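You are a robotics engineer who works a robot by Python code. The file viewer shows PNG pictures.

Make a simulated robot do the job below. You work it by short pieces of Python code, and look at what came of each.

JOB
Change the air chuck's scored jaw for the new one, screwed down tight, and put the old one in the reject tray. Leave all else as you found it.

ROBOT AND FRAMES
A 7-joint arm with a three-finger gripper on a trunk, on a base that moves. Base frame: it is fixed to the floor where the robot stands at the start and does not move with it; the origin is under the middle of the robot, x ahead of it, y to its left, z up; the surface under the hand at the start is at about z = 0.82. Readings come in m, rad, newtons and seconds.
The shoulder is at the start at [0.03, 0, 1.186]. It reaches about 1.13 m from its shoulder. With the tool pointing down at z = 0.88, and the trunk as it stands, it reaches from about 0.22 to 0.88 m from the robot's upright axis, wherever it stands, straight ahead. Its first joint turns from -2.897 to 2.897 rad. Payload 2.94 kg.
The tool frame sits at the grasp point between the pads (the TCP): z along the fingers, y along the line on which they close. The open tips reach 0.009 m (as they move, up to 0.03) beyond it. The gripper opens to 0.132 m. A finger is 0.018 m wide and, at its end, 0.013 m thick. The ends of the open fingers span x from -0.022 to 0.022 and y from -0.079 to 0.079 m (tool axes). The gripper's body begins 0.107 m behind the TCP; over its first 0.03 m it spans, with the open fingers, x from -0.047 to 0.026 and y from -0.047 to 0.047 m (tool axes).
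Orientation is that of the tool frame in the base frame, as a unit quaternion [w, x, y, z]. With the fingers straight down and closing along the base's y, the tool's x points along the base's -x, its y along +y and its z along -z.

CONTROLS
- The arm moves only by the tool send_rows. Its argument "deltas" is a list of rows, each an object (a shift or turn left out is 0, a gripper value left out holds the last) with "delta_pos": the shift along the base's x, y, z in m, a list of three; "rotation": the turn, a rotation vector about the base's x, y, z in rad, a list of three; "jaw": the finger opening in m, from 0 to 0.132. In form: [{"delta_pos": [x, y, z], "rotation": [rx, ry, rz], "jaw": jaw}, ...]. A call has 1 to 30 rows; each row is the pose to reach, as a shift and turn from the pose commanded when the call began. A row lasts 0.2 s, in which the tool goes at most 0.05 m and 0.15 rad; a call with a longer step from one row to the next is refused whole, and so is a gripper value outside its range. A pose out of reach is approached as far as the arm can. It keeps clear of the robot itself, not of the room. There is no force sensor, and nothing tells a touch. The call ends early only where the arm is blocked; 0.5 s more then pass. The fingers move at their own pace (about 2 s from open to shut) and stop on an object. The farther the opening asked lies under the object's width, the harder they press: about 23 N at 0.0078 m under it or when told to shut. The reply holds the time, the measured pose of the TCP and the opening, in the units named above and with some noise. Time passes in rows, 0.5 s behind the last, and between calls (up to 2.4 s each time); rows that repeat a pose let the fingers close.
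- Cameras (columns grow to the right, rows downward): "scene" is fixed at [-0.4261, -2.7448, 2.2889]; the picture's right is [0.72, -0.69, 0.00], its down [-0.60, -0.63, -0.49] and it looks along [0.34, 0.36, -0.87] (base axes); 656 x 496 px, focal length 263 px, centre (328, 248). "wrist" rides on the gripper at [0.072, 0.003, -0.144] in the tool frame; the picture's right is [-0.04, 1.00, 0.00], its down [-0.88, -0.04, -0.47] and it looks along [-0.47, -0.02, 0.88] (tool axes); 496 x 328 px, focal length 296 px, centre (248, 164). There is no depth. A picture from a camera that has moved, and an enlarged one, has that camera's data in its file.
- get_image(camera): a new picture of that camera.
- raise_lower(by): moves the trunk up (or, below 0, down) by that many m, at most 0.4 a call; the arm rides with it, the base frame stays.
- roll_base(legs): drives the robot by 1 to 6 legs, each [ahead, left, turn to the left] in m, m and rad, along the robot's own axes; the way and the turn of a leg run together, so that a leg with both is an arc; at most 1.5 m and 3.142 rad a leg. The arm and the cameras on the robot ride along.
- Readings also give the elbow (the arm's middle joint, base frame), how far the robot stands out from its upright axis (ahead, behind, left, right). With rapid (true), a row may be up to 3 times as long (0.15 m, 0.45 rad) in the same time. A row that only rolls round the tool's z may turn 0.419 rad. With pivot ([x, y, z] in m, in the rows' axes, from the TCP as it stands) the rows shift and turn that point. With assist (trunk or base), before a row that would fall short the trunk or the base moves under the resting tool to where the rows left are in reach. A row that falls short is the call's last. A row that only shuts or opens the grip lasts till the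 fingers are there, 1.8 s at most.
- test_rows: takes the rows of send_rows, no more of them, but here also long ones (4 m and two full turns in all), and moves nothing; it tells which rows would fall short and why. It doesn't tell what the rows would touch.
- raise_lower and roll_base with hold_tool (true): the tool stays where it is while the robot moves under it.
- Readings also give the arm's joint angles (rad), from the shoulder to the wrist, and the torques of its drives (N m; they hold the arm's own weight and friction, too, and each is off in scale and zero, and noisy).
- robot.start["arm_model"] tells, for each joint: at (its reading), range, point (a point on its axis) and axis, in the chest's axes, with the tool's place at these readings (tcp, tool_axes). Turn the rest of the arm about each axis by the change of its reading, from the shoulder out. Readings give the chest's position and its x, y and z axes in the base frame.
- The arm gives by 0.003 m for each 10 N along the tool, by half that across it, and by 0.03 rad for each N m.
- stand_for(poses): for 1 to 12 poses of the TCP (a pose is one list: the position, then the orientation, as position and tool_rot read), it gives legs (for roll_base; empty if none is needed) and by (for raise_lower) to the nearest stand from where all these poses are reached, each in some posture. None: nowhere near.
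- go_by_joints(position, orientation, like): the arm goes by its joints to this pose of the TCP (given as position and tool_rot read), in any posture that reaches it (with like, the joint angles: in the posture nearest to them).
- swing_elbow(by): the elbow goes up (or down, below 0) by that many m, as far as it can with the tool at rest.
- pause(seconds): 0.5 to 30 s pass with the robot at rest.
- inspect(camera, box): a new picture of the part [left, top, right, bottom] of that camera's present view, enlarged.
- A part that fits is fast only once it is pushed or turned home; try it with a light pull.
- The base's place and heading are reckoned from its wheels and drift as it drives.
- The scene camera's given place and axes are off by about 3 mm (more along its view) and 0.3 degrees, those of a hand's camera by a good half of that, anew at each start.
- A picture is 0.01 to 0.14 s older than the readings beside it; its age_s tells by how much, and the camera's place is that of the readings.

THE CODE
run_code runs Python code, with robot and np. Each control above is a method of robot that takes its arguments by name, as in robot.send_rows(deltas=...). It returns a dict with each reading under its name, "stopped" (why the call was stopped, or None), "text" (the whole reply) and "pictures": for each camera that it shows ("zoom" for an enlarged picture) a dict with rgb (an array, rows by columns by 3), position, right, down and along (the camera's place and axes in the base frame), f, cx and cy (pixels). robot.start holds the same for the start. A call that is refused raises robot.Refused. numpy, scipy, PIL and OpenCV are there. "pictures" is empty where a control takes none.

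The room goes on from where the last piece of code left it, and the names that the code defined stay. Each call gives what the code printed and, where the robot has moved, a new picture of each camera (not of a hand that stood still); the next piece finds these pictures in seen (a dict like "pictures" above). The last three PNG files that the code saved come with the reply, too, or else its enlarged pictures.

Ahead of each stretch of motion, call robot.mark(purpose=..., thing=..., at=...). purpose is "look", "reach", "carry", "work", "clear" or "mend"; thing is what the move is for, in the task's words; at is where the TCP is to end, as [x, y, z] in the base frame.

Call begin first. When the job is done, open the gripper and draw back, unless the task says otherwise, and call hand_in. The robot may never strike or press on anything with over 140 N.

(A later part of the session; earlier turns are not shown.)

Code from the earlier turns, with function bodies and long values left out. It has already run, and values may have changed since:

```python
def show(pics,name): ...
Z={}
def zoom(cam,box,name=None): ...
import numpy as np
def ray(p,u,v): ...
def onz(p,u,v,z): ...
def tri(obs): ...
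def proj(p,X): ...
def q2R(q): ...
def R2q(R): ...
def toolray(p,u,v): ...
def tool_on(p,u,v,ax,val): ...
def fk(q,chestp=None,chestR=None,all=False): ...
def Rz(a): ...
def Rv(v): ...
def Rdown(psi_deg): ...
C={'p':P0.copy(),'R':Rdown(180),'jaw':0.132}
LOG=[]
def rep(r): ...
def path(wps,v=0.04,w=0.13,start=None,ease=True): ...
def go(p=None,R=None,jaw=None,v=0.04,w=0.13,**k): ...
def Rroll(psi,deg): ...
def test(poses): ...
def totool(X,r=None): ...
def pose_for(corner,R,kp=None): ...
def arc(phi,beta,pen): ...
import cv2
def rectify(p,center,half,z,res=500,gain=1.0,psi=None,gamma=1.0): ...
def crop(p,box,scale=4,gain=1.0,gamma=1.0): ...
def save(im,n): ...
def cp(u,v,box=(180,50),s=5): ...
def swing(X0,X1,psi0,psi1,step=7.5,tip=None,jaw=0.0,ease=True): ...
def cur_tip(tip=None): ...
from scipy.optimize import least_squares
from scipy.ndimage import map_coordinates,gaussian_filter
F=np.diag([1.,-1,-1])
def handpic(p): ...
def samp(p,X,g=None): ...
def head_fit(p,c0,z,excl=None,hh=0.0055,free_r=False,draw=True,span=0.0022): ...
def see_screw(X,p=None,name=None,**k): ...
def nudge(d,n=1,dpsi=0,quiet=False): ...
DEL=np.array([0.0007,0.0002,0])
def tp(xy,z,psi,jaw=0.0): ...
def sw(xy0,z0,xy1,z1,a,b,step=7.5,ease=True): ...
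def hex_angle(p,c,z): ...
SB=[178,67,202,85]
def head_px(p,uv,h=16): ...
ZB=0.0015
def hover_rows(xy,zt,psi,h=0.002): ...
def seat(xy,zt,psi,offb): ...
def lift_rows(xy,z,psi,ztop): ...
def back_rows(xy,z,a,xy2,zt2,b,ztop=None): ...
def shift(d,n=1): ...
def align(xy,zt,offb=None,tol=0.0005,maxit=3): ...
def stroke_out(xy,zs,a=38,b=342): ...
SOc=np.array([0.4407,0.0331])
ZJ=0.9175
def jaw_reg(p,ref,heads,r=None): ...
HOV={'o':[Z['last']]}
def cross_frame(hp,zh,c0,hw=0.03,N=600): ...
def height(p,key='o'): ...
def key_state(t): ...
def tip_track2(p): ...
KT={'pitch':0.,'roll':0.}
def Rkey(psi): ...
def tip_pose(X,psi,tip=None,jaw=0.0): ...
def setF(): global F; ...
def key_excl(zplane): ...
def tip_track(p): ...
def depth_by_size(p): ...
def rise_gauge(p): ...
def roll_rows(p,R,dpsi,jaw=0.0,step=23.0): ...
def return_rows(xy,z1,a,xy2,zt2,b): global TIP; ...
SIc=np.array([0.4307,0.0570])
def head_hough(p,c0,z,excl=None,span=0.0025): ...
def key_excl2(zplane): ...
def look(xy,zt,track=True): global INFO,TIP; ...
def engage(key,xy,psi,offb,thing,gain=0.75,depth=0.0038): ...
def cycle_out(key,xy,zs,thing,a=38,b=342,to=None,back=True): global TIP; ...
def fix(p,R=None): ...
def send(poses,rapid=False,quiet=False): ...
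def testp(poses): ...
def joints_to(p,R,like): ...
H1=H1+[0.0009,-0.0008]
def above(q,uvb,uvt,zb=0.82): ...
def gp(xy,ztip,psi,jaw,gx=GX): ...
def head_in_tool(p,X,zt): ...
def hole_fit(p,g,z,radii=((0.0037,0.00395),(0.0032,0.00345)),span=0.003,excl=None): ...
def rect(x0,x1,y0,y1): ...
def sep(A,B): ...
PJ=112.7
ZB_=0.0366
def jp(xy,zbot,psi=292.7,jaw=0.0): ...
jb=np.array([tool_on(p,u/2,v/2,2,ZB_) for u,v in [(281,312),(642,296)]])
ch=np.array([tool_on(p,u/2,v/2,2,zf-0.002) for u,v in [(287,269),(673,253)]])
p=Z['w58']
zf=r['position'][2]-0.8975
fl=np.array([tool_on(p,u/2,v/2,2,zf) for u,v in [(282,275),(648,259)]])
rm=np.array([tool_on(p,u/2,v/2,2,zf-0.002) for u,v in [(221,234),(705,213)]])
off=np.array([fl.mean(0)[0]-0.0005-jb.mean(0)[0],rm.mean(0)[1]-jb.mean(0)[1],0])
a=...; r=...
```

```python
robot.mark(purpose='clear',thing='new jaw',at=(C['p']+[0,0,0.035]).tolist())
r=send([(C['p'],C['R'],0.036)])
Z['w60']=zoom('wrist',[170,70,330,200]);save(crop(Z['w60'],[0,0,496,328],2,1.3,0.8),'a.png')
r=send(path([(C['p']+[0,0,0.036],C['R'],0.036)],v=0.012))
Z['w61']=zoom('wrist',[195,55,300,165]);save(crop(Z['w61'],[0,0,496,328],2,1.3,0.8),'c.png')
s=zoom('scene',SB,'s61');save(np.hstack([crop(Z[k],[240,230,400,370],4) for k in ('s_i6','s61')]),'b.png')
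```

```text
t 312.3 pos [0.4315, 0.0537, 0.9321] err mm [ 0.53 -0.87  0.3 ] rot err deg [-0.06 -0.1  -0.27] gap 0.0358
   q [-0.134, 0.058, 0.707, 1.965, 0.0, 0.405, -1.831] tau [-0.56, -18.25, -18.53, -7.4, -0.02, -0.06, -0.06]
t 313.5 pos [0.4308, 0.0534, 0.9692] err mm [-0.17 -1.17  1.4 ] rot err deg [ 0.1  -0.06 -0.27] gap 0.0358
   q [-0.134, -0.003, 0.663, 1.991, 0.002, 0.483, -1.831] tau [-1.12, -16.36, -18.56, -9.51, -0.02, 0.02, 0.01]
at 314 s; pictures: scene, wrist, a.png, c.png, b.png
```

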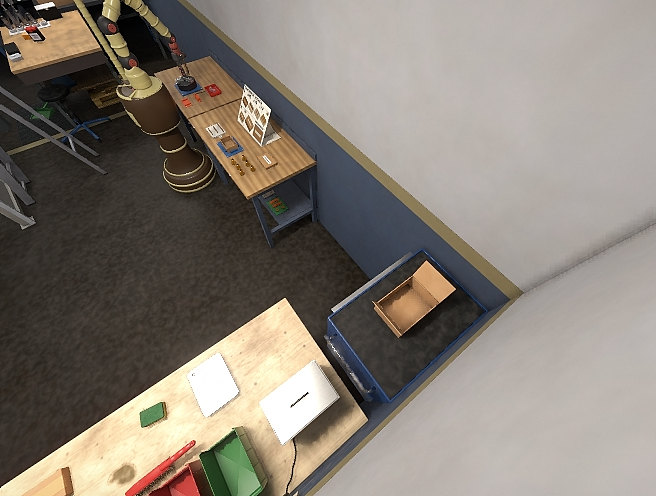

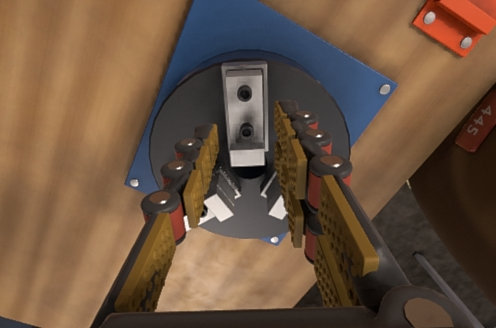

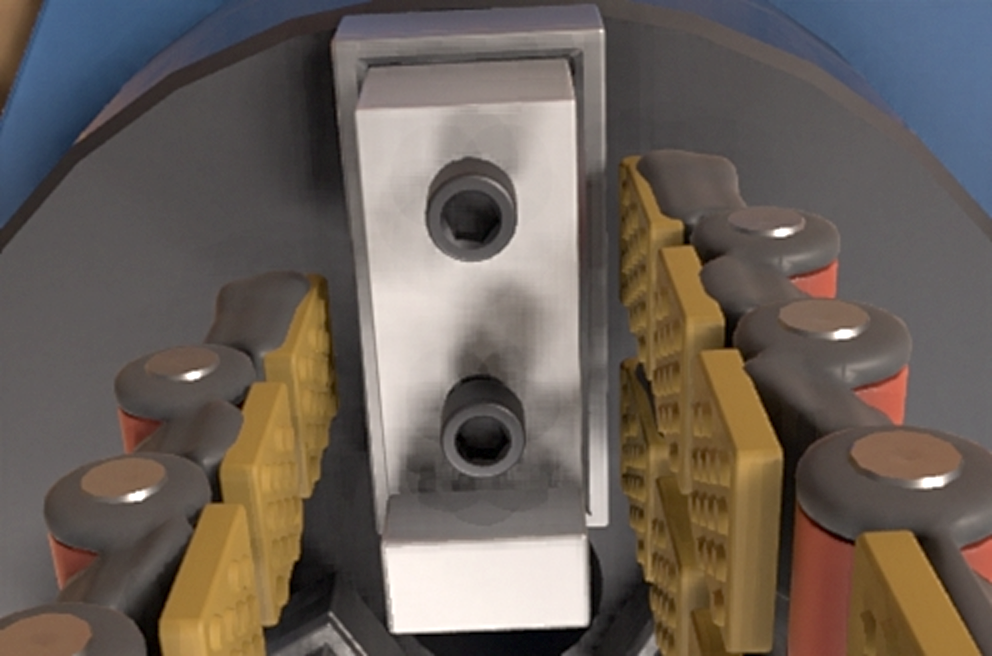

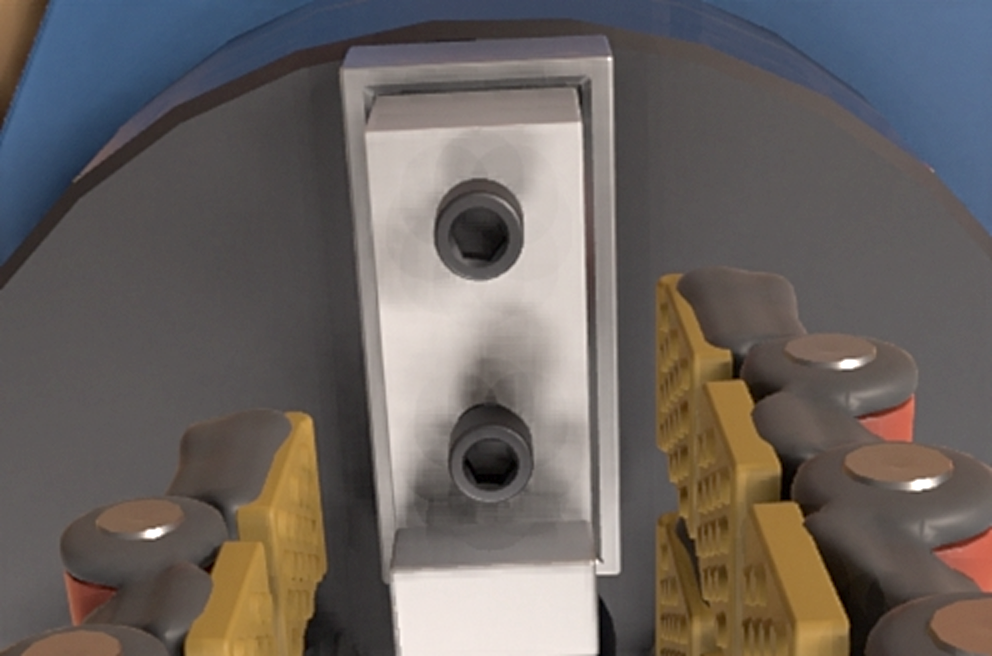

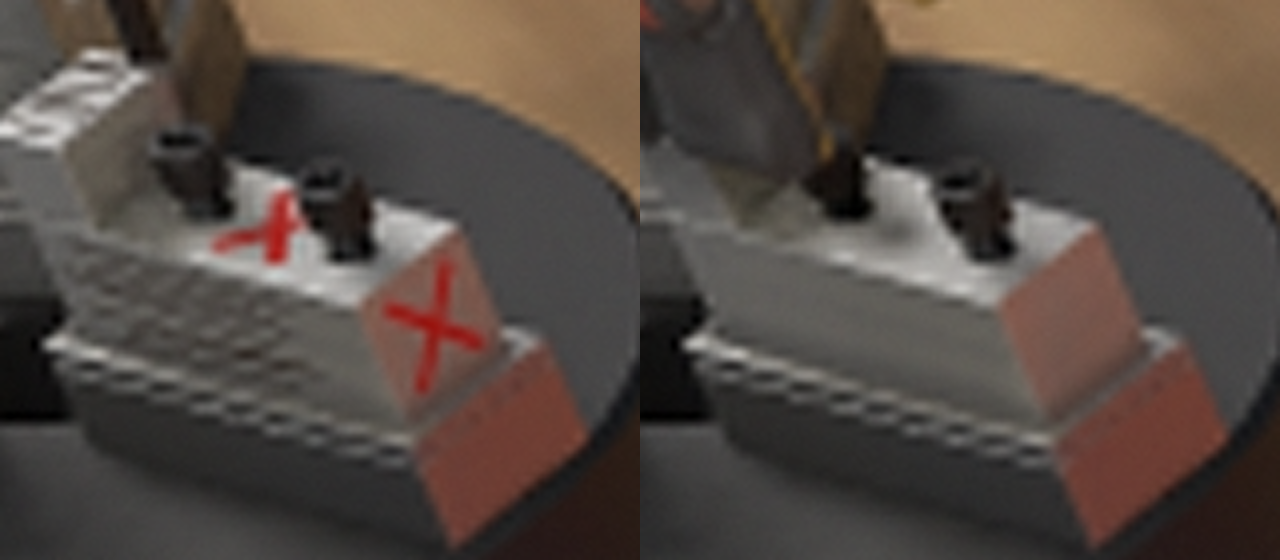

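```python
HX={}
for k,X,box in (('o',SOc,[215,70,275,115]),('i',SIc,[217,108,277,153])):
    p=fix(zoom('wrist',box));c,info,im=head_hough(p,X,0.927,span=0.003);HX[k]=hex_angle(p,c,0.9265);print(k,c,info,HX[k]);Z['h'+k]=im
for k,(u,v),(u2,v2) in (('o',(479,236),(471,217)),('i',(490,461),(483,439))): print(k,tri([(fix(Z['w61']),u/2,v/2),(fix(Z['w30']),*(((451/2,81/2)) if k=='o' else (269/2,274/2)))]))
save(np.hstack([Z['ho'],Z['hi']]),'c.png')
# the parked key: long arm's line from the earlier picture
p=fix(Z['w35']);print(onz(p,247,75,0.860),onz(p,254,297,0.853),H1)
KG=H1+np.array([np.cos(np.radians(-8)),np.sin(np.radians(-8))])*0.044
robot.mark(purpose='reach',thing='hex key',at=gp(KG,0.849,172,0.02,0)[0].tolist())
rows=path([gp([0.435,0.0],0.965,262,0.02,0),gp(KG+[0.002,0.02],0.92,190,0.02,0),gp(KG,0.89,172,0.02,0)],v=0.03)
rows+=path([gp(KG,0.876,172,0.02,0)],v=0.007,start=rows[-1])
r=send(rows)
Z['w62']=zoom('wrist',[170,25,320,190]);save(crop(Z['w62'],[0,0,496,328],2,1.2,0.8),'a.png')
Z['s62']=zoom('scene',[184,86,208,104]);save(Z['s62']['rgb'],'b.png')
```

```text
o [0.4399 0.0328] {'score': 36.8, 'dark': 0.71} 13.20686507925237
i [0.4299 0.057 ] {'score': 29.2, 'dark': 0.54} 17.124062906568753
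o (array([0.4401, 0.0328, 0.9271]), [0.00022, 0.00022])
i (array([0.4302, 0.0566, 0.9269]), [0.0001, 0.0001])
[ 0.3886 -0.1086  0.86  ] [ 0.4763 -0.1223  0.853 ] [ 0.3858 -0.1089]
t 318.8 pos [0.4304, -0.1134, 0.906] err mm [0.37 1.97 1.5 ] rot err deg [-0.12 -0.11  0.09] gap 0.0196
   q [0.283, 0.122, 0.733, 1.916, 0.005, 0.363, -0.15] tau [-1.99, -19.58, -18.04, -7.53, -0.16, -0.05, 0.05]
at 319 s; pictures: scene, wrist, c.png, a.png, b.png
```

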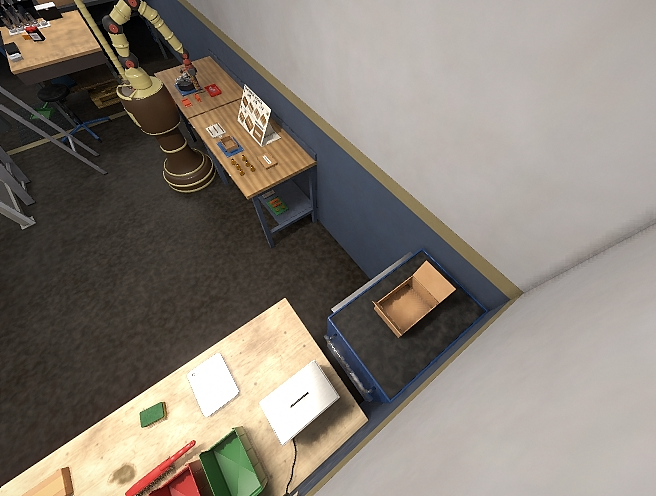

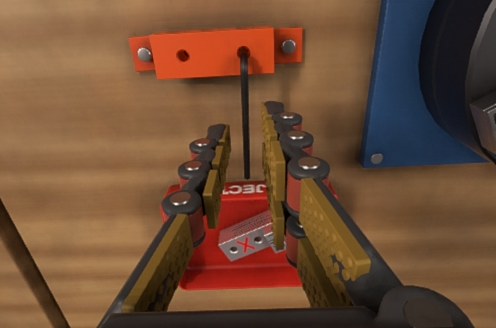

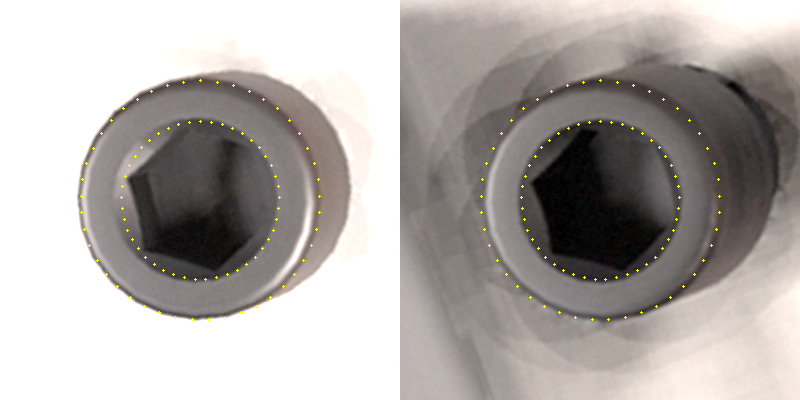

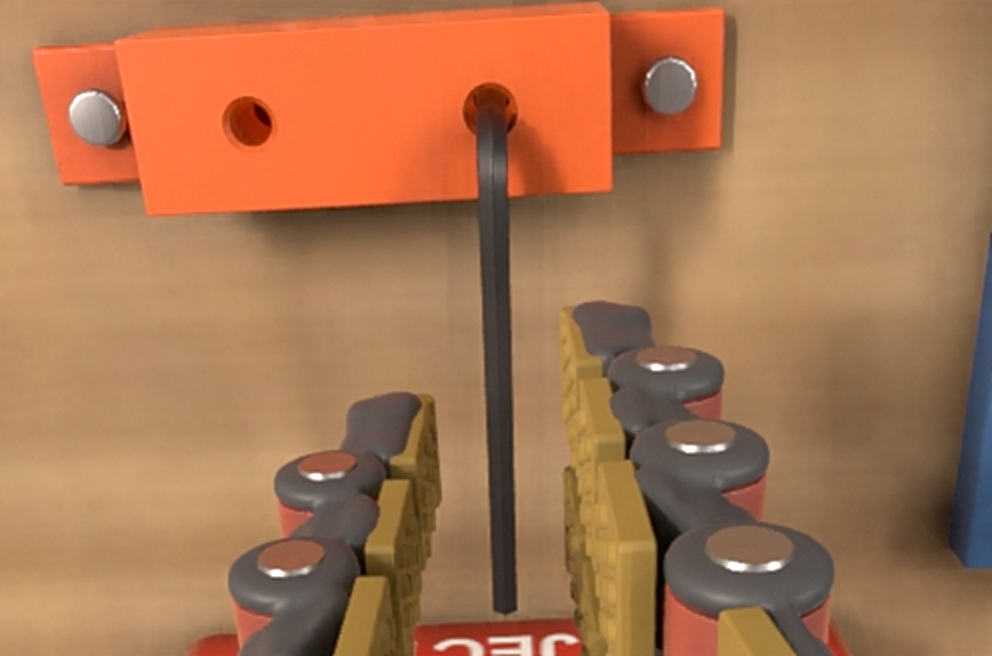

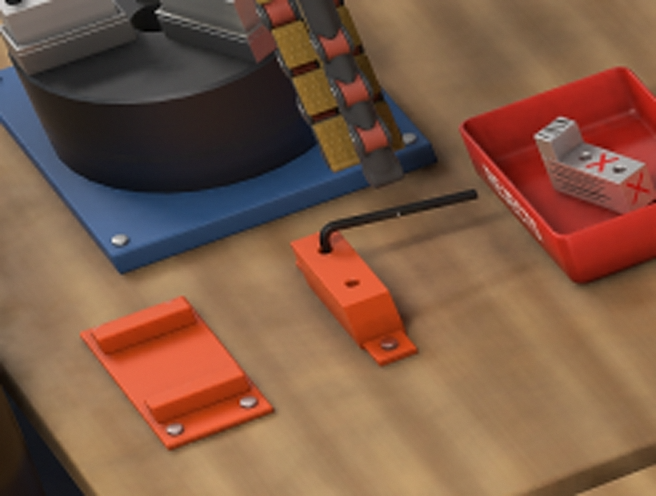

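```python
s=dict(Z['s62']);p=fix(Z['w62'])
h1=onz(p,490/2,110/2,0.845);h2=onz(p,249/2,122/2,0.845);print(h1,h2)
e=np.mean([proj(s,h1)-[325,249],proj(s,h2)-[351.5,283]],0);print(proj(s,h1)-[325,249],proj(s,h2)-[351.5,283]);s['cx']-=e[0];s['cy']-=e[1]
far=onz(p,505/2,608/2,0.853);near=onz(p,494/2,230/2,0.859);dv=(far-near);dv[2]=0;dv/=np.linalg.norm(dv);nv=np.cross([0,0,1],dv);print(np.degrees(np.arctan2(dv[1],dv[0])))
g=s['rgb'].astype(float).max(2);pts=[]
for u in range(350,470,6):
    if 392<u<408: continue
    v0=int(225-(u-340)*31/134);col=g[v0-10:v0+11,u-2:u+3].mean(1);w=np.clip(min(col[0],col[-1])*0.85-col,0,None);v=v0-10+(w*np.arange(21)).sum()/w.sum()+0.5
    o,d=ray(s,u+0.5,v);X=o+d*((near-o)@nv)/(d@nv);pts.append([(X-h1)@dv,X[2]])
pts=np.array(pts);k=np.polyfit(pts[:,0],pts[:,1],1);print(pts[[0,-1]],np.degrees(k[0]),k[1],np.polyval(k,0.044))
print('lateral at 44 mm',(near+dv*0.03-h1)@nv, totool(np.r_[(h1+dv*0.044)[:2],0.856]), tool_on(Z['w62'],498/2,400/2,2,0.05))
```

```text
[ 0.3856 -0.1092  0.845 ] [ 0.3803 -0.1488  0.845 ]
[ 8.9561 15.1063] [ 9.2278 13.3401]
-8.993880210163795
[[0.0199 0.8546]
 [0.0872 0.8477]] -5.8654937739259685 0.8566622193982805 0.85215784353943
lateral at 44 mm 0.0003537589575133512 [ 0.0011 -0.0028  0.05  ] [-0.0008 -0.0005  0.05  ]
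at 319 s; pictures: none, as the robot has not moved
```

```python
PK=171.0
corner=np.r_[(h1+dv*0.0019+nv*0.0003)[:2],0.8565]
KP=np.array([0.046,0.0,0.021])
def kp(cn,pitch_deg,jaw,psi=PK):
    R=Rdown(psi)@Rv([0,np.radians(pitch_deg),0]);return (cn-[0,0,ZB]-R@(KP+DEL),R,jaw)
r=send(path([kp(corner+[0,0,0.012],5.9,0.02),kp(corner,5.9,0.02)],v=0.007))
Z['w63']=zoom('wrist',[170,25,320,205]);
print([tool_on(Z['w63'],*uv,2,0.021)*1e3 for uv in [(248,100),(252,300)]])
save(crop(Z['w63'],[0,0,496,328],2,1.2,0.8),'a.png');save(zoom('scene',[184,86,208,104])['rgb'],'b.png')
```

```text
t 320.5 pos [0.4355, -0.1178, 0.8732] err mm [ 0.02 -0.78  2.11] rot err deg [-0.12  0.09 -0.19] gap 0.0196
   q [0.276, 0.253, 0.726, 1.813, -0.03, 0.447, -0.089] tau [-1.19, -22.17, -18.1, -6.66, -0.14, 0.18, -0.02]
[array([36.7289,  1.1955, 21.    ]), array([-34.5893,  -0.8543,  21.    ])]
at 320 s; pictures: scene, wrist, a.png, b.png
```

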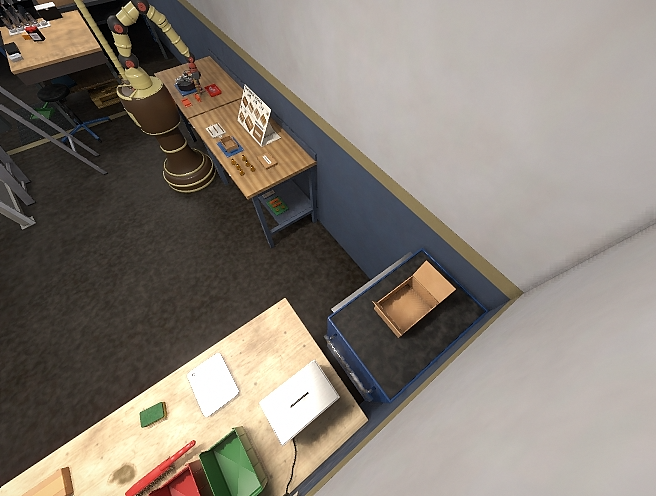

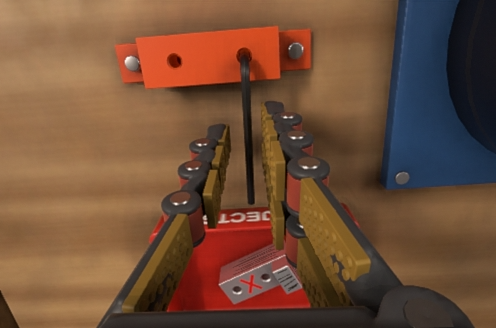

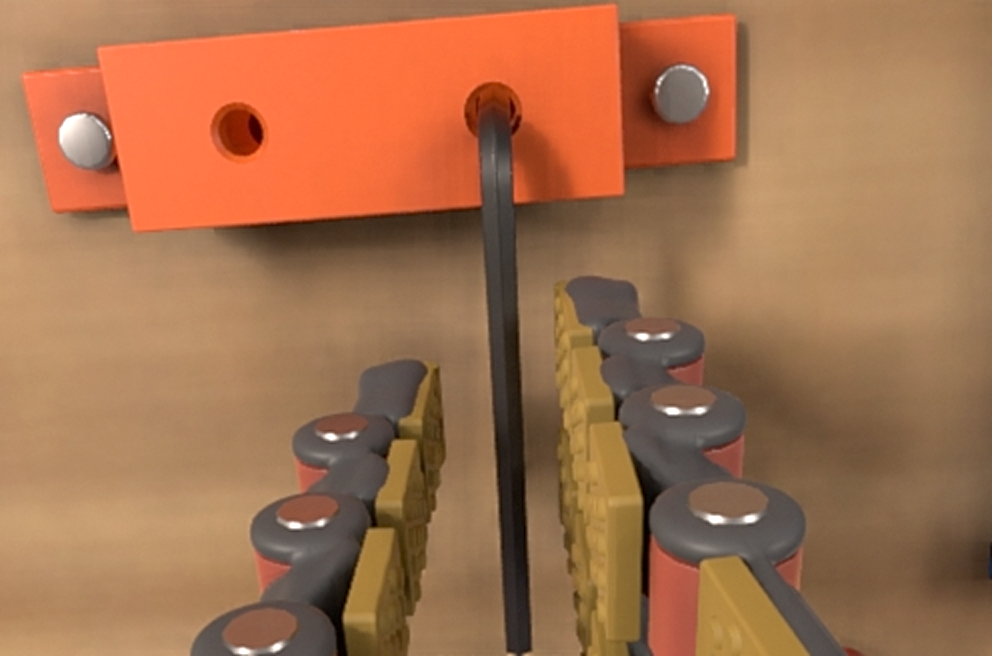

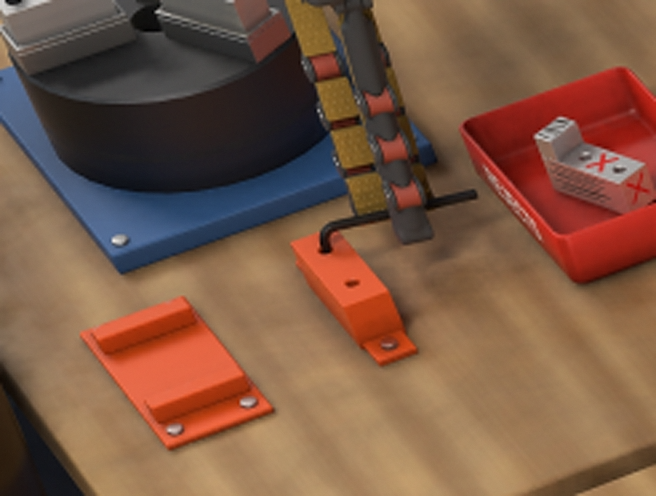

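```python
r=send([(C['p'],C['R'],0.0)])
cu=np.r_[h1[:2],0.8575]
robot.mark(purpose='carry',thing='hex key',at=gp(SOc,0.95,313,0,0.046)[0].tolist())
rows=[kp(corner*0.6+cu*0.4+[0,0,0.001],3.5,0),kp(cu+[0,0,0.003],0,0)]
rows+=path([kp(cu+[0,0,0.034],0,0)],v=0.008,start=rows[-1])
r=send(rows)
Z['w64']=zoom('wrist',[200,20,290,80]);save(crop(Z['w64'],[140,60,340,260],4,1.2,0.8),'a.png')
Z['s64']=zoom('scene',[183,84,207,102]);save(crop(Z['s64'],[250,130,510,330],4,1.5,0.8),'b.png')
```

```text
t 321.4 pos [0.4355, -0.1178, 0.8737] err mm [ 0.02 -0.78  2.61] rot err deg [-0.11  0.21 -0.19] gap 0.0049
   q [0.274, 0.253, 0.726, 1.813, -0.03, 0.449, -0.087] tau [-1.2, -22.45, -18.7, -7.2, -0.2, 0.17, 0.06]
t 323.2 pos [0.4297, -0.1156, 0.9137] err mm [-1.97  1.12  2.7 ] rot err deg [ 0.01  0.11 -0.29] gap 0.0049
   q [0.284, 0.113, 0.723, 1.918, 0.002, 0.387, -0.124] tau [-1.02, -19.63, -18.43, -8.28, 0.0, 0.04, -0.02]
at 323 s; pictures: scene, wrist, a.png, b.png
```

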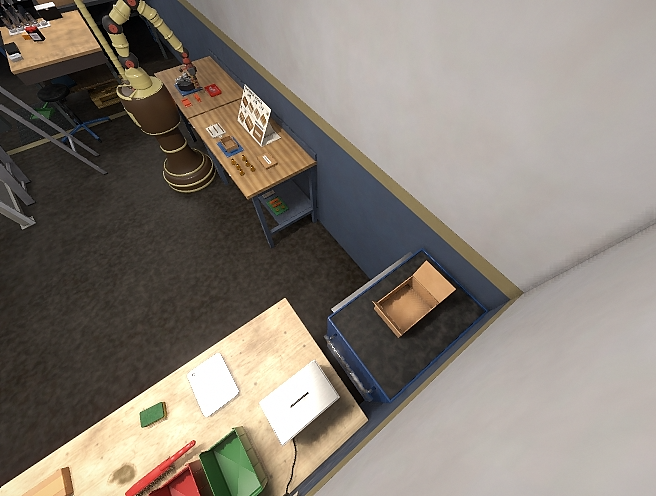

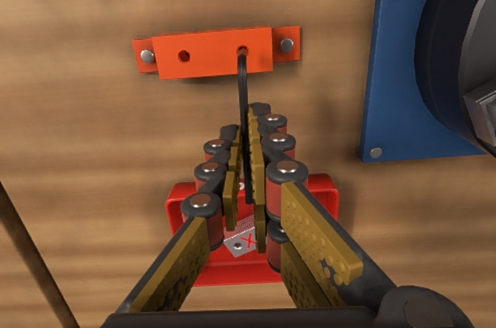

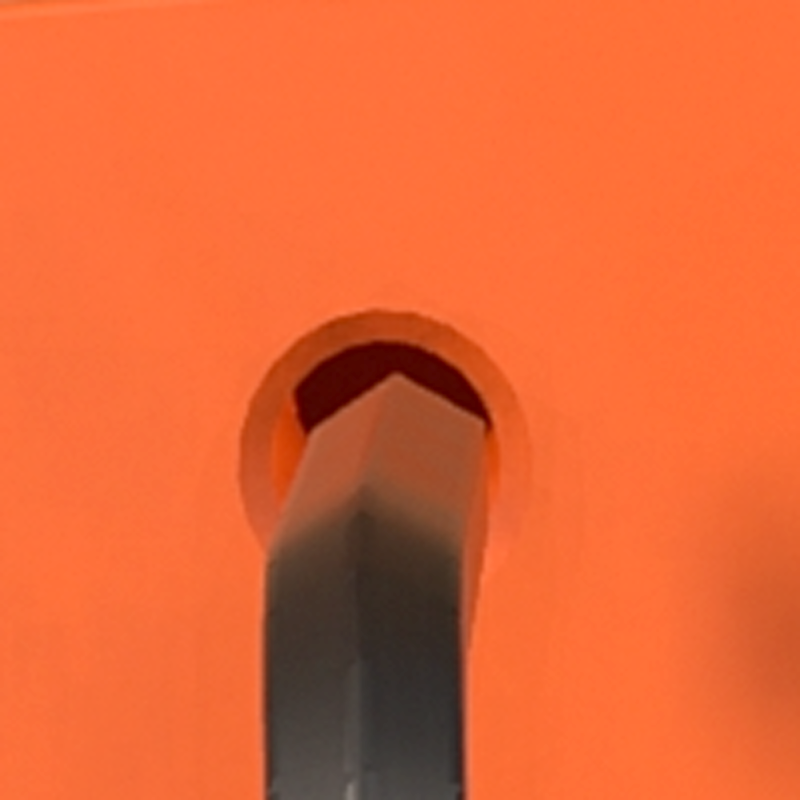

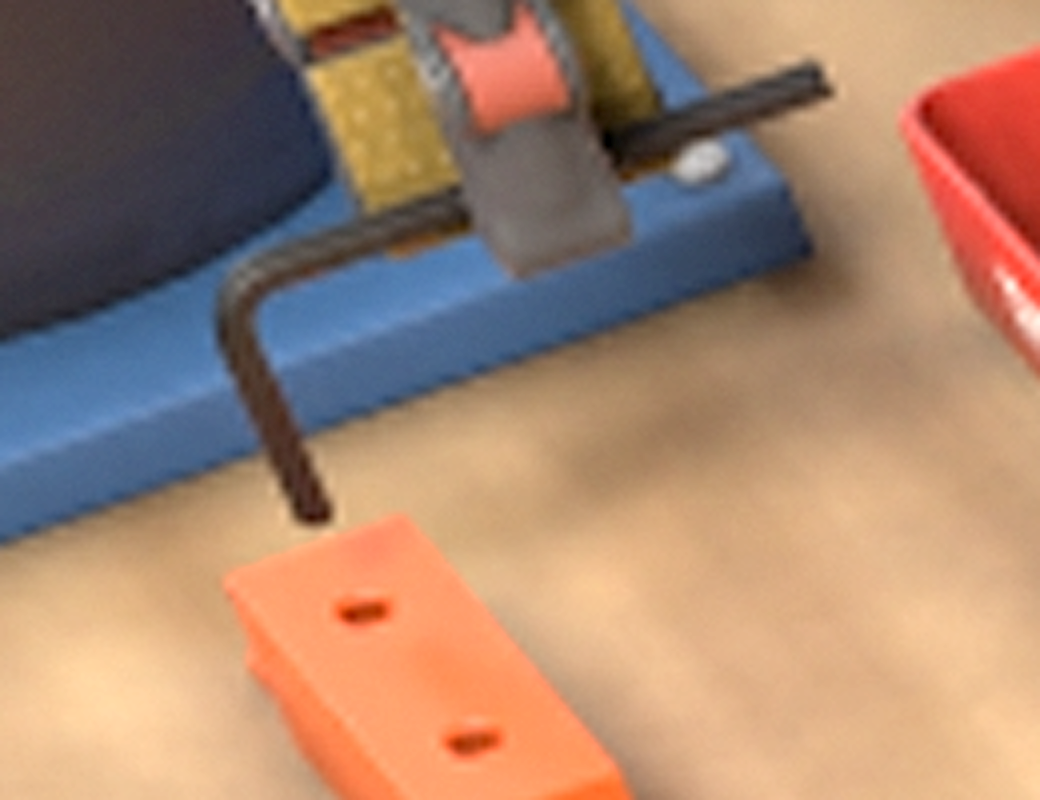

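```python
s=dict(Z['s64']);cs=lambda u,v:(250+u/4,130+v/4)
e=proj(s,h1)-cs(363,608);s['cx']-=e[0];s['cy']-=e[1]
dv2=np.array([np.cos(np.radians(-10)),np.sin(np.radians(-10)),0]);nv2=np.cross([0,0,1],dv2)
def onplane(uv): o,d=ray(s,*cs(*uv));return o+d*((h1-o)@nv2)/(d@nv2)
A_,B_,T_=onplane((320,250)),onplane((820,78)),onplane((311,514));print(A_,B_,T_,'pitch',np.degrees((A_-B_)[2]/np.linalg.norm(A_-B_)),'tipz',r['position'][2]-T_[2],'arm z',r['position'][2]-A_[2])
c4=lambda u,v:(140+u/4,60+v/4)
A,B=[tool_on(Z['w64'],*c4(*uv),2,0.055) for uv in [(396,371),(485,422)]]
print(A*1e3,B*1e3,(A-[0.00282,0,0])*1e3,(B-[0.00141,0.00244,0])*1e3)
print([tool_on(Z['w64'],*c4(*uv),2,0.022)*1e3 for uv in [(264,650),(463,650)]])
```

```text
[ 0.4    -0.1118  0.8925] [ 0.4746 -0.1249  0.8934] [ 0.3841 -0.109   0.8595] pitch -0.7244741764190192 tipz 0.05415847541066987 arm z 0.021237896915902166
[48.9727  0.5344 55.    ] [47.4846  3.0216 55.    ] [46.1527  0.5344 55.    ] [46.0746  0.5816 55.    ]
[array([46.7405, -2.4076, 22.    ]), array([46.5253,  2.4349, 22.    ])]
at 323 s; pictures: none, as the robot has not moved
```

```python
KB=np.array([0.0465,0.0001]);KY=0.0
def key_state(t):
    pitch=(t[0]-KB[0])/0.033;roll=(t[1]-KB[1])/0.033
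    return np.array([t[0],t[1],0.054-pitch*0.046]),pitch,roll
TIP=key_state([0.0461,0.00055])[0];KT.update(pitch=key_state(TIP)[1],roll=0.);setF()
BOX=[200,23,290,83]
def look(xy,zt,track=True):
    global TIP,INFO
    setF();p=zoom('wrist',BOX);Z['last']=p;pp=[]
    if track:
        t,s,pp=tip_track(p)
        if s>0.25: TIP=t-[0.00008,0.00005,0]
        print('tip',np.round(TIP*1e3,2),round(s,2),end=' ')
    T=F@TIP;zh=zt-C['r']['position'][2]
    c,info,im=head_hough(handpic(p),T[:2],zh,key_excl2(zh))
    off=np.r_[c-T[:2],0];offb=C['R']@F.T@off;info['gap']=round(float(T[2]-zh)*1e3,1);INFO=info
    print('off hand',np.round(off[:2]*1e3,2),'base',np.round(offb[:2]*1e3,2),info)
    cr=crop(p,[180,100,300,220],4,2.0,0.8).copy()
    for q in pp: cv2.circle(cr,(int((q[0]-180)*4),int((q[1]-100)*4)),2,(0,255,0),-1)
    Z['panel']=np.hstack([im,cv2.resize(cr,(400,400))]);save(Z['panel'],'a.png');return offb
ZT={'o':0.9272,'i':0.9272}
SOc=np.array([0.4404,0.0331]);SIc=np.array([0.4305,0.0570])
robot.mark(purpose='carry',thing='hex key',at=tp(SOc,ZT['o']-0.004,314)[0].tolist())
rows=path([tp(H1+[0.004,0.012],0.90,190),tp([0.415,-0.04],0.945,255),tp(SOc+[-0.003,-0.008],0.948,305),tp(SOc,ZT['o']+0.010,314)],v=0.03)+hover_rows(SOc,ZT['o'],314)
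print(testp(rows))
r=send(rows)
offb=look(SOc,ZT['o'])
save(zoom('scene',SB,'s_n0')['rgb'],'b.png')
```

```text
every row is in reach
t 329.2 pos [0.4091, 0.0688, 0.9836] err mm [1.13 1.04 1.91] rot err deg [ 0.02 -0.06 -0.01] gap 0.0049
   q [-0.183, -0.063, 0.653, 2.053, -0.019, 0.489, -2.138] tau [-0.57, -15.7, -17.34, -8.91, -0.26, 0.0, -0.05]
tip [45.95  0.66 54.66] 0.49 off hand [-0.4  -1.98] base [-1.7  -1.09] {'score': 30.5, 'dark': 0.7, 'gap': 2.3}
at 329 s; pictures: scene, wrist, a.png, b.png
```

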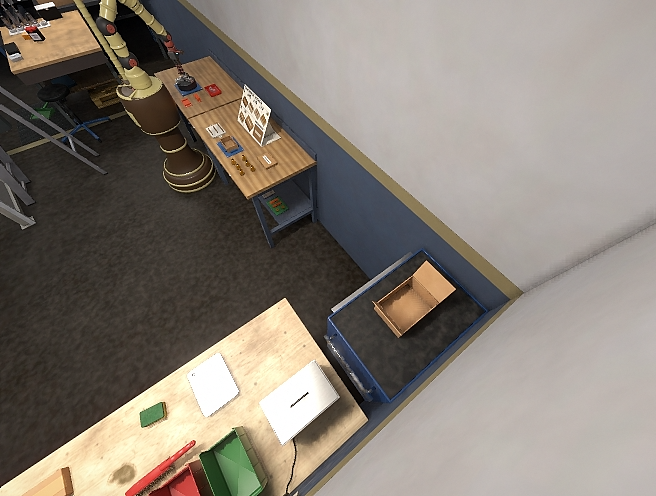

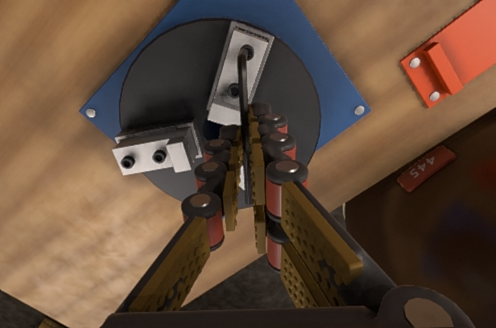

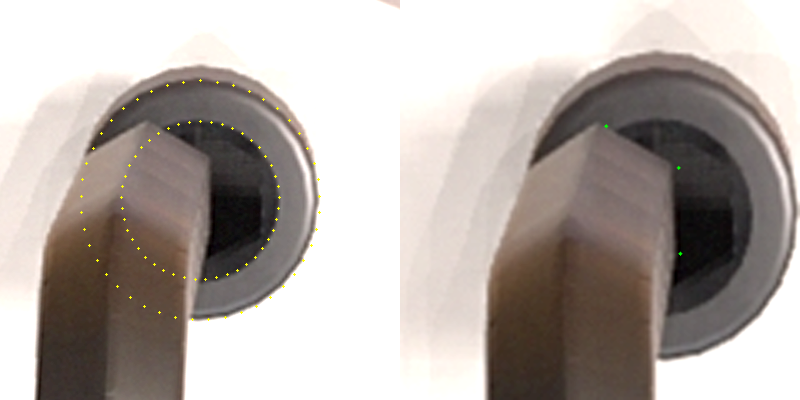

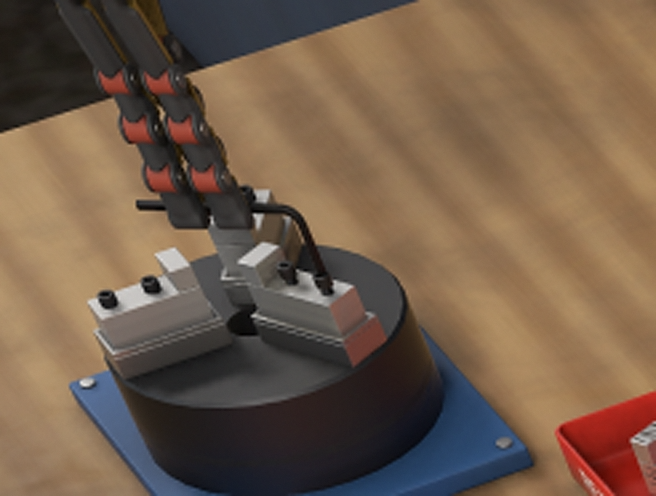

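```python
robot.mark(purpose='reach',thing='outer screw',at=tp(SOc,ZT['o']-0.004,314)[0].tolist())
r=shift(np.r_[offb[:2]*0.65,0],2)
offb=look(SOc,ZT['o'])
if np.linalg.norm(offb)<0.0012:
    zs,o,ok=engage('o',SOc,314,offb,'outer screw');print(ok,cur_tip(TIP+DEL));rep(C['r'])
```

```text
tip [46.02  0.69 54.56] 0.44 off hand [0.74 0.08] base [ 0.57 -0.48] {'score': 30.3, 'dark': 0.32, 'gap': 1.9}
off hand [0.04 0.46] base [0.36 0.29] {'score': 23.1, 'dark': 0.15, 'gap': -2.7}
True [0.4396 0.032  0.9219]
t 330.9 pos [0.4071, 0.0665, 0.9785] err mm [-0.19 -0.19  2.56] rot err deg [ 0.06  0.04 -0.01] gap 0.0049
   q [-0.18, -0.059, 0.66, 2.054, -0.017, 0.476, -2.143] tau [-0.25, -15.24, -16.69, -9.04, -0.16, -0.14, -0.06]
at 331 s; pictures: scene, wrist, a.png
```

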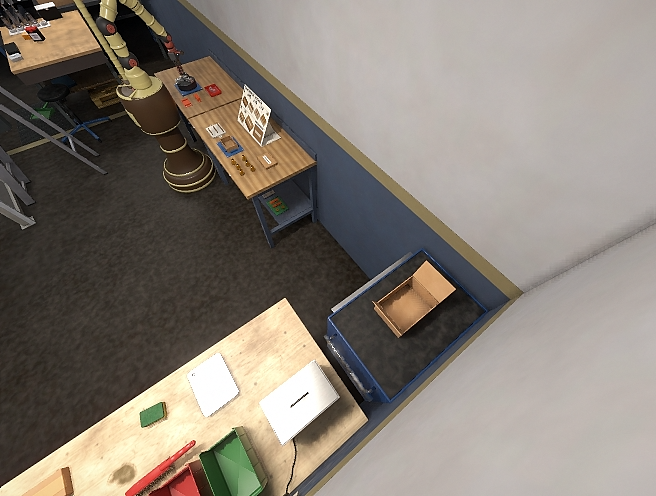

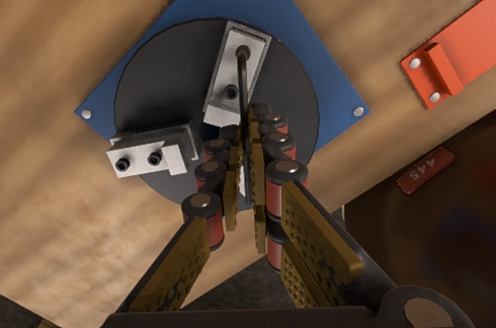

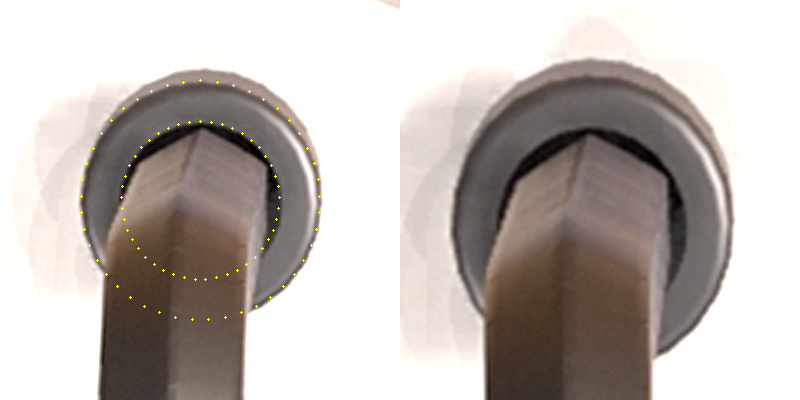

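```python
SOc=np.array([0.4402,0.0329]);SIc=np.array([0.4303,0.0568])
GA={'o':[],'i':[]};TURN={'o':0.,'i':0.}
def wide(key,psi,done):
    p=zoom('wrist',[190,15,300,88]);GA[key].append(dict(p=p,psi=psi,done=done,F=F.copy(),z=C['r']['position'][2],T=TIP.copy()));return p
def stroke_in(key,xy,thing,a,b,mid=203):
    global TIP
    TIP=np.array([TIP[0],0.0003,TIP[2]])
    z0=ZT[key]-0.004-ZB;zz=lambda ps:z0-0.001*(a-ps)/360
    robot.mark(purpose='work',thing=thing,at=tp(xy,zz(b),b)[0].tolist())
    pts=[a,mid,b] if mid else [a,b]
    for u,v in zip(pts,pts[1:]):
        r=send(sw(xy,zz(u),xy,zz(v),u,v,8.2),quiet=True)
        print(v,'tau',r['joint torques'][4:],'gap',r['finger_gap'],end=' ');look(xy,ZT[key]-0.001*(a-v-4.5)/360,False);wide(key,v,TURN[key]+a-v-4.5)
        if INFO['dark']>0.4: raise RuntimeError('key out')
        if abs(r['joint torques'][6])>0.35: raise RuntimeError('torque')
    TURN[key]+=a-b-4.5;ZT[key]-=0.001*(a-b-4.5)/360;save(Z['panel'],'c.png');return zz(b)
z1=stroke_in('o',SOc,'outer screw',314,33)
save(np.hstack([g['p']['rgb'] for g in GA['o']]),'b.png')
```

```text
203 tau [-0.24, -1.18, -0.11] gap 0.0049 off hand [ 0.5 -1.2] base [-0.93  0.91] {'score': 26.3, 'dark': 0.12, 'gap': -4.6}
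33 tau [-0.02, -0.36, 0.09] gap 0.0049 off hand [ 0.42 -0.02] base [0.36 0.21] {'score': 30.9, 'dark': 0.23, 'gap': -2.8}
at 339 s; pictures: scene, wrist, a.png, c.png, b.png
```

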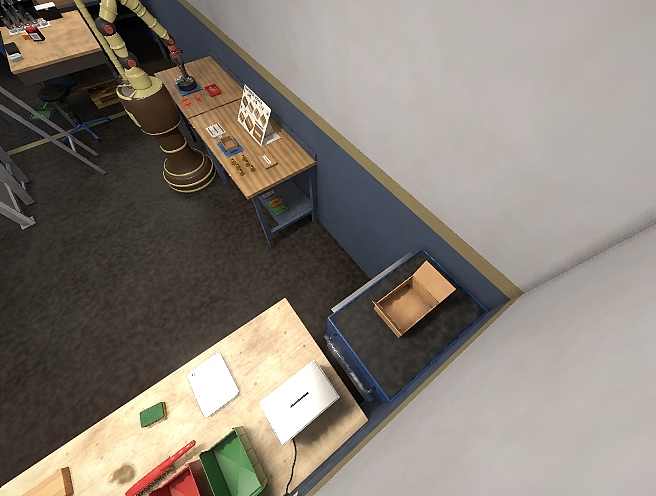

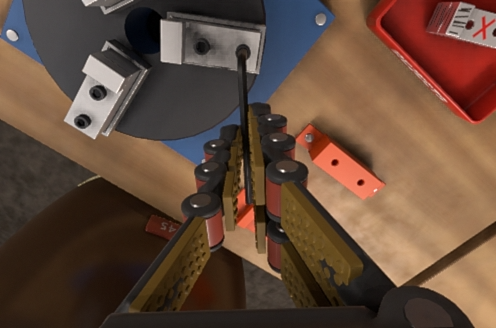

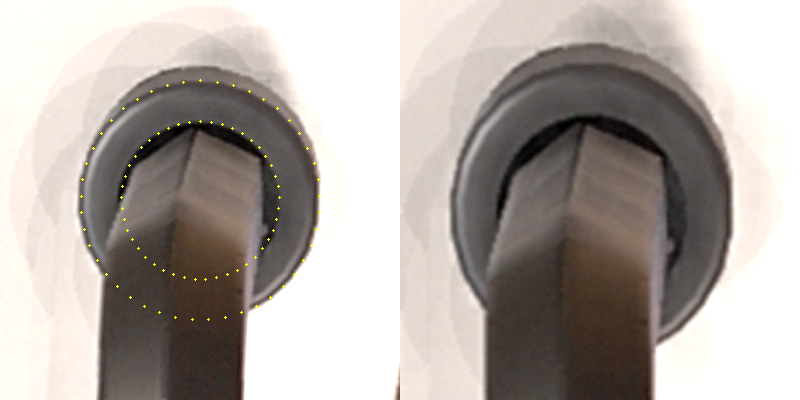

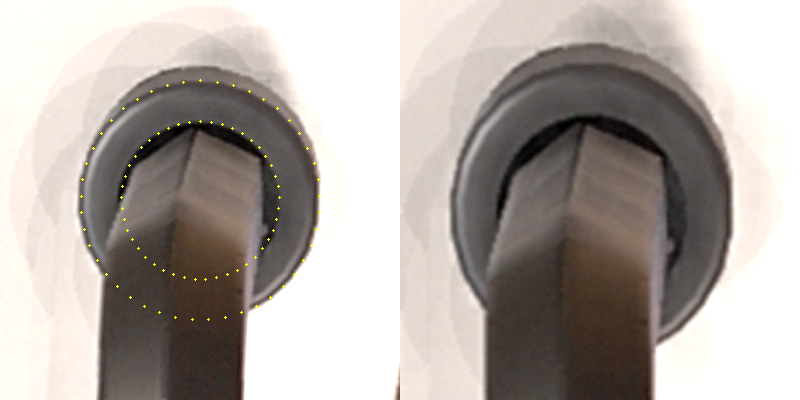

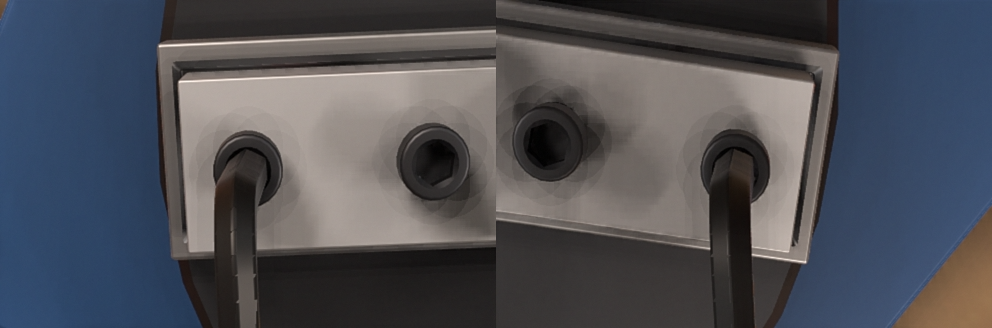

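```python
def gauge(p,psi,Fm,ztcp,key,zo,zi,T,dbg=False,use_key=True):
    global F,TIP
    F0,T0=F,TIP;F,TIP=Fm,T
    try:
        hp=handpic(p);cam=hp['position'];t=(F@TIP)[:2];a=np.radians(PJ-psi);u=np.array([np.cos(a),np.sin(a)]);v=np.array([-u[1],u[0]])
        zj=ZJ-ztcp;cs={}
        for k,z in (('o',zo),('i',zi)):
            g=t+(0 if k==key else (0.0259*u if k=='i' else -0.0259*u))
            if not use_key: g=(F@(Rdown(psi).T@np.r_[(SOc if k=='o' else SIc)-use_xy,0]))[:2]
            cs[k]=head_hough(hp,g,z-ztcp,key_excl2(z-ztcp) if (k==key and use_key) else None,span=0.002 if use_key else 0.004)[0]
        us=np.linspace(0.006,0.020,15);vs=np.linspace(-0.015,0.015,601);g=gaussian_filter(p['rgb'].astype(float).max(2),0.6)
        X=cs['o']+us[:,None,None]*u+vs[None,:,None]*v;I=samp(hp,np.concatenate([X,np.full(X.shape[:2]+(1,),zj)],-1).reshape(-1,3),g).reshape(15,601)
        prof=I.mean(0);D=np.gradient(prof);ed=[]
        for sg,lo,hi in ((1,-0.0135,-0.0095),(-1,0.0095,0.0135)):
            m=np.nonzero((vs>lo)&(vs<hi))[0];d=sg*D[m];cand=[j for j in range(1,len(m)-1) if d[j]>=d[j-1] and d[j]>=d[j+1] and d[j]>0.4*d.max()]
            j=cand[-1] if sg==1 else cand[0];ed.append(vs[m[j]]+0.00005*0.5*(d[j-1]-d[j+1])/(d[j-1]-2*d[j]+d[j+1]))
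        mid=np.mean(ed);W=ed[1]-ed[0];out={'W':round(W*1e3,2)}
        for k,z in (('o',zo),('i',zi)):
            cj=cam[:2]+(cs[k]-cam[:2])*(cam[2]-zj)/(cam[2]-(z-ztcp))
            va=(cj-cs['o'])@v-mid;vc=(cam[:2]-cs['o'])@v-mid
            out[k]=(va,vc,cam[2]-zj)
        if dbg: out['prof']=prof
        return out
    finally: F,TIP=F0,T0
def solve_h(g1,g2,k,dh=0.):
    # v_app = v0 + (v0-vc)*h/(D-h); g2 is dh lower than g1
    f=lambda x:[(x[0]+(x[0]-g[k][1])*(x[1]-d)/(g[k][2]-x[1]+d)-g[k][0])*1e3 for g,d in ((g1,0),(g2,dh))]
    return least_squares(f,[0,0.008],x_scale=1e-3).x*1e3
def G_(e,key='o'): return gauge(e['p'],e['psi'],e['F'],e['z'],key,*((0.9272-e['done']/360e3,0.9272) if key=='o' else (0.923,0.9272-e['done']/360e3)),e['T'],True)
g1,g2=G_(GA['o'][0]),G_(GA['o'][1]);print(g1['W'],g2['W'])
print('outer',solve_h(g1,g2,'o',170/360e3),'inner',solve_h(g1,g2,'i'))
im=np.full((300,1202,3),255,'u1')
for j,g in enumerate((g1,g2)): cv2.polylines(im,[np.c_[np.arange(601)+601*j,290-g['prof']].astype('i4')],False,(0,0,0))
save(im,'a.png')
```

```text
23.27 23.45
outer [0.4304 8.1406] inner [0.4421 8.5484]
at 339 s; pictures: a.png
```

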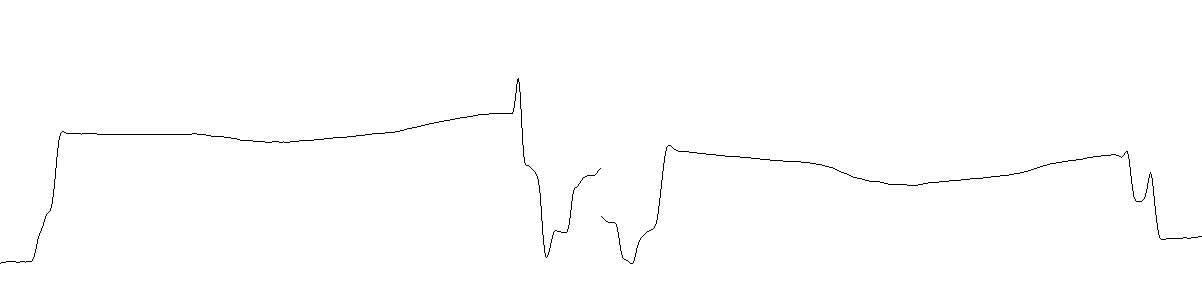

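```python
Fv=np.diag([1.,-1,-1]);To=np.array([0.0503,0.001,0.058])
def logat(t): return [l for l in LOG if abs(l[2]['time_s']-t)<0.05][-1]
l=logat(43.6);use_xy=l[0][:2];ga=gauge(Z['w16_c'],200,Fv,l[2]['position'][2],'o',0.9238,0.923,To,True,False)
l=logat(18.9);use_xy=l[0][:2];ga2=gauge(Z['w7_c'],190,Fv,l[2]['position'][2],'o',0.923,0.923,To,True,False)
for pic,t,h in ((HOV['o'][0],80.5,2.44),(HOV['o'][1],95.9,3.27),(HOV['o'][2],110.9,4.11)):
    l=logat(t);gb=gauge(pic,38,Fv,l[2]['position'][2],'o',0.923+h/1e3,0.923,To,True)
    print(h,ga['W'],ga2['W'],gb['W'],'tight height',solve_h(ga,gb,'o',(0.77-h)/1e3)-[0,0.77],solve_h(ga2,gb,'o',-h/1e3))
def back_in(key,xy,z1,b,k2,xy2,a2,thing):
    global TIP
    KT['pitch']=key_state(TIP)[1]
    robot.mark(purpose='reach',thing=thing,at=tp(xy2,ZT[k2]-0.004,a2)[0].tolist())
    ztop=0.938+0.1*abs(KT['pitch'])
    rows=lift_rows(xy,z1,b+2.5,ztop);TIP=np.array([TIP[0],0.0005,TIP[2]])
    rows+=roll_rows(rows[-1][0],rows[-1][1],a2-b-2.5)
    rows+=path([tp(xy2,ZT[k2]+0.010,a2)],v=0.018,start=rows[-1])+hover_rows(xy2,ZT[k2],a2)
    r=send(rows,quiet=True);return look(xy2,ZT[k2])
offb=back_in('o',SOc,z1,33,'o',SOc,337.5,'outer screw')
```

```text
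2.44 23.35 23.48 23.34 tight height [0.0814 3.9112] [0.061  4.1022]
3.27 23.35 23.48 23.26 tight height [0.0934 4.0301] [0.0715 4.2248]
4.11 23.35 23.48 23.35 tight height [0.1121 4.2143] [0.0886 4.4247]
tip [46.29  0.46 54.18] 0.43 off hand [-1.4 -0.5] base [-1.48  0.07] {'score': 22.9, 'dark': 1.09, 'gap': 2.3}
at 345 s; pictures: scene, wrist, a.png
```

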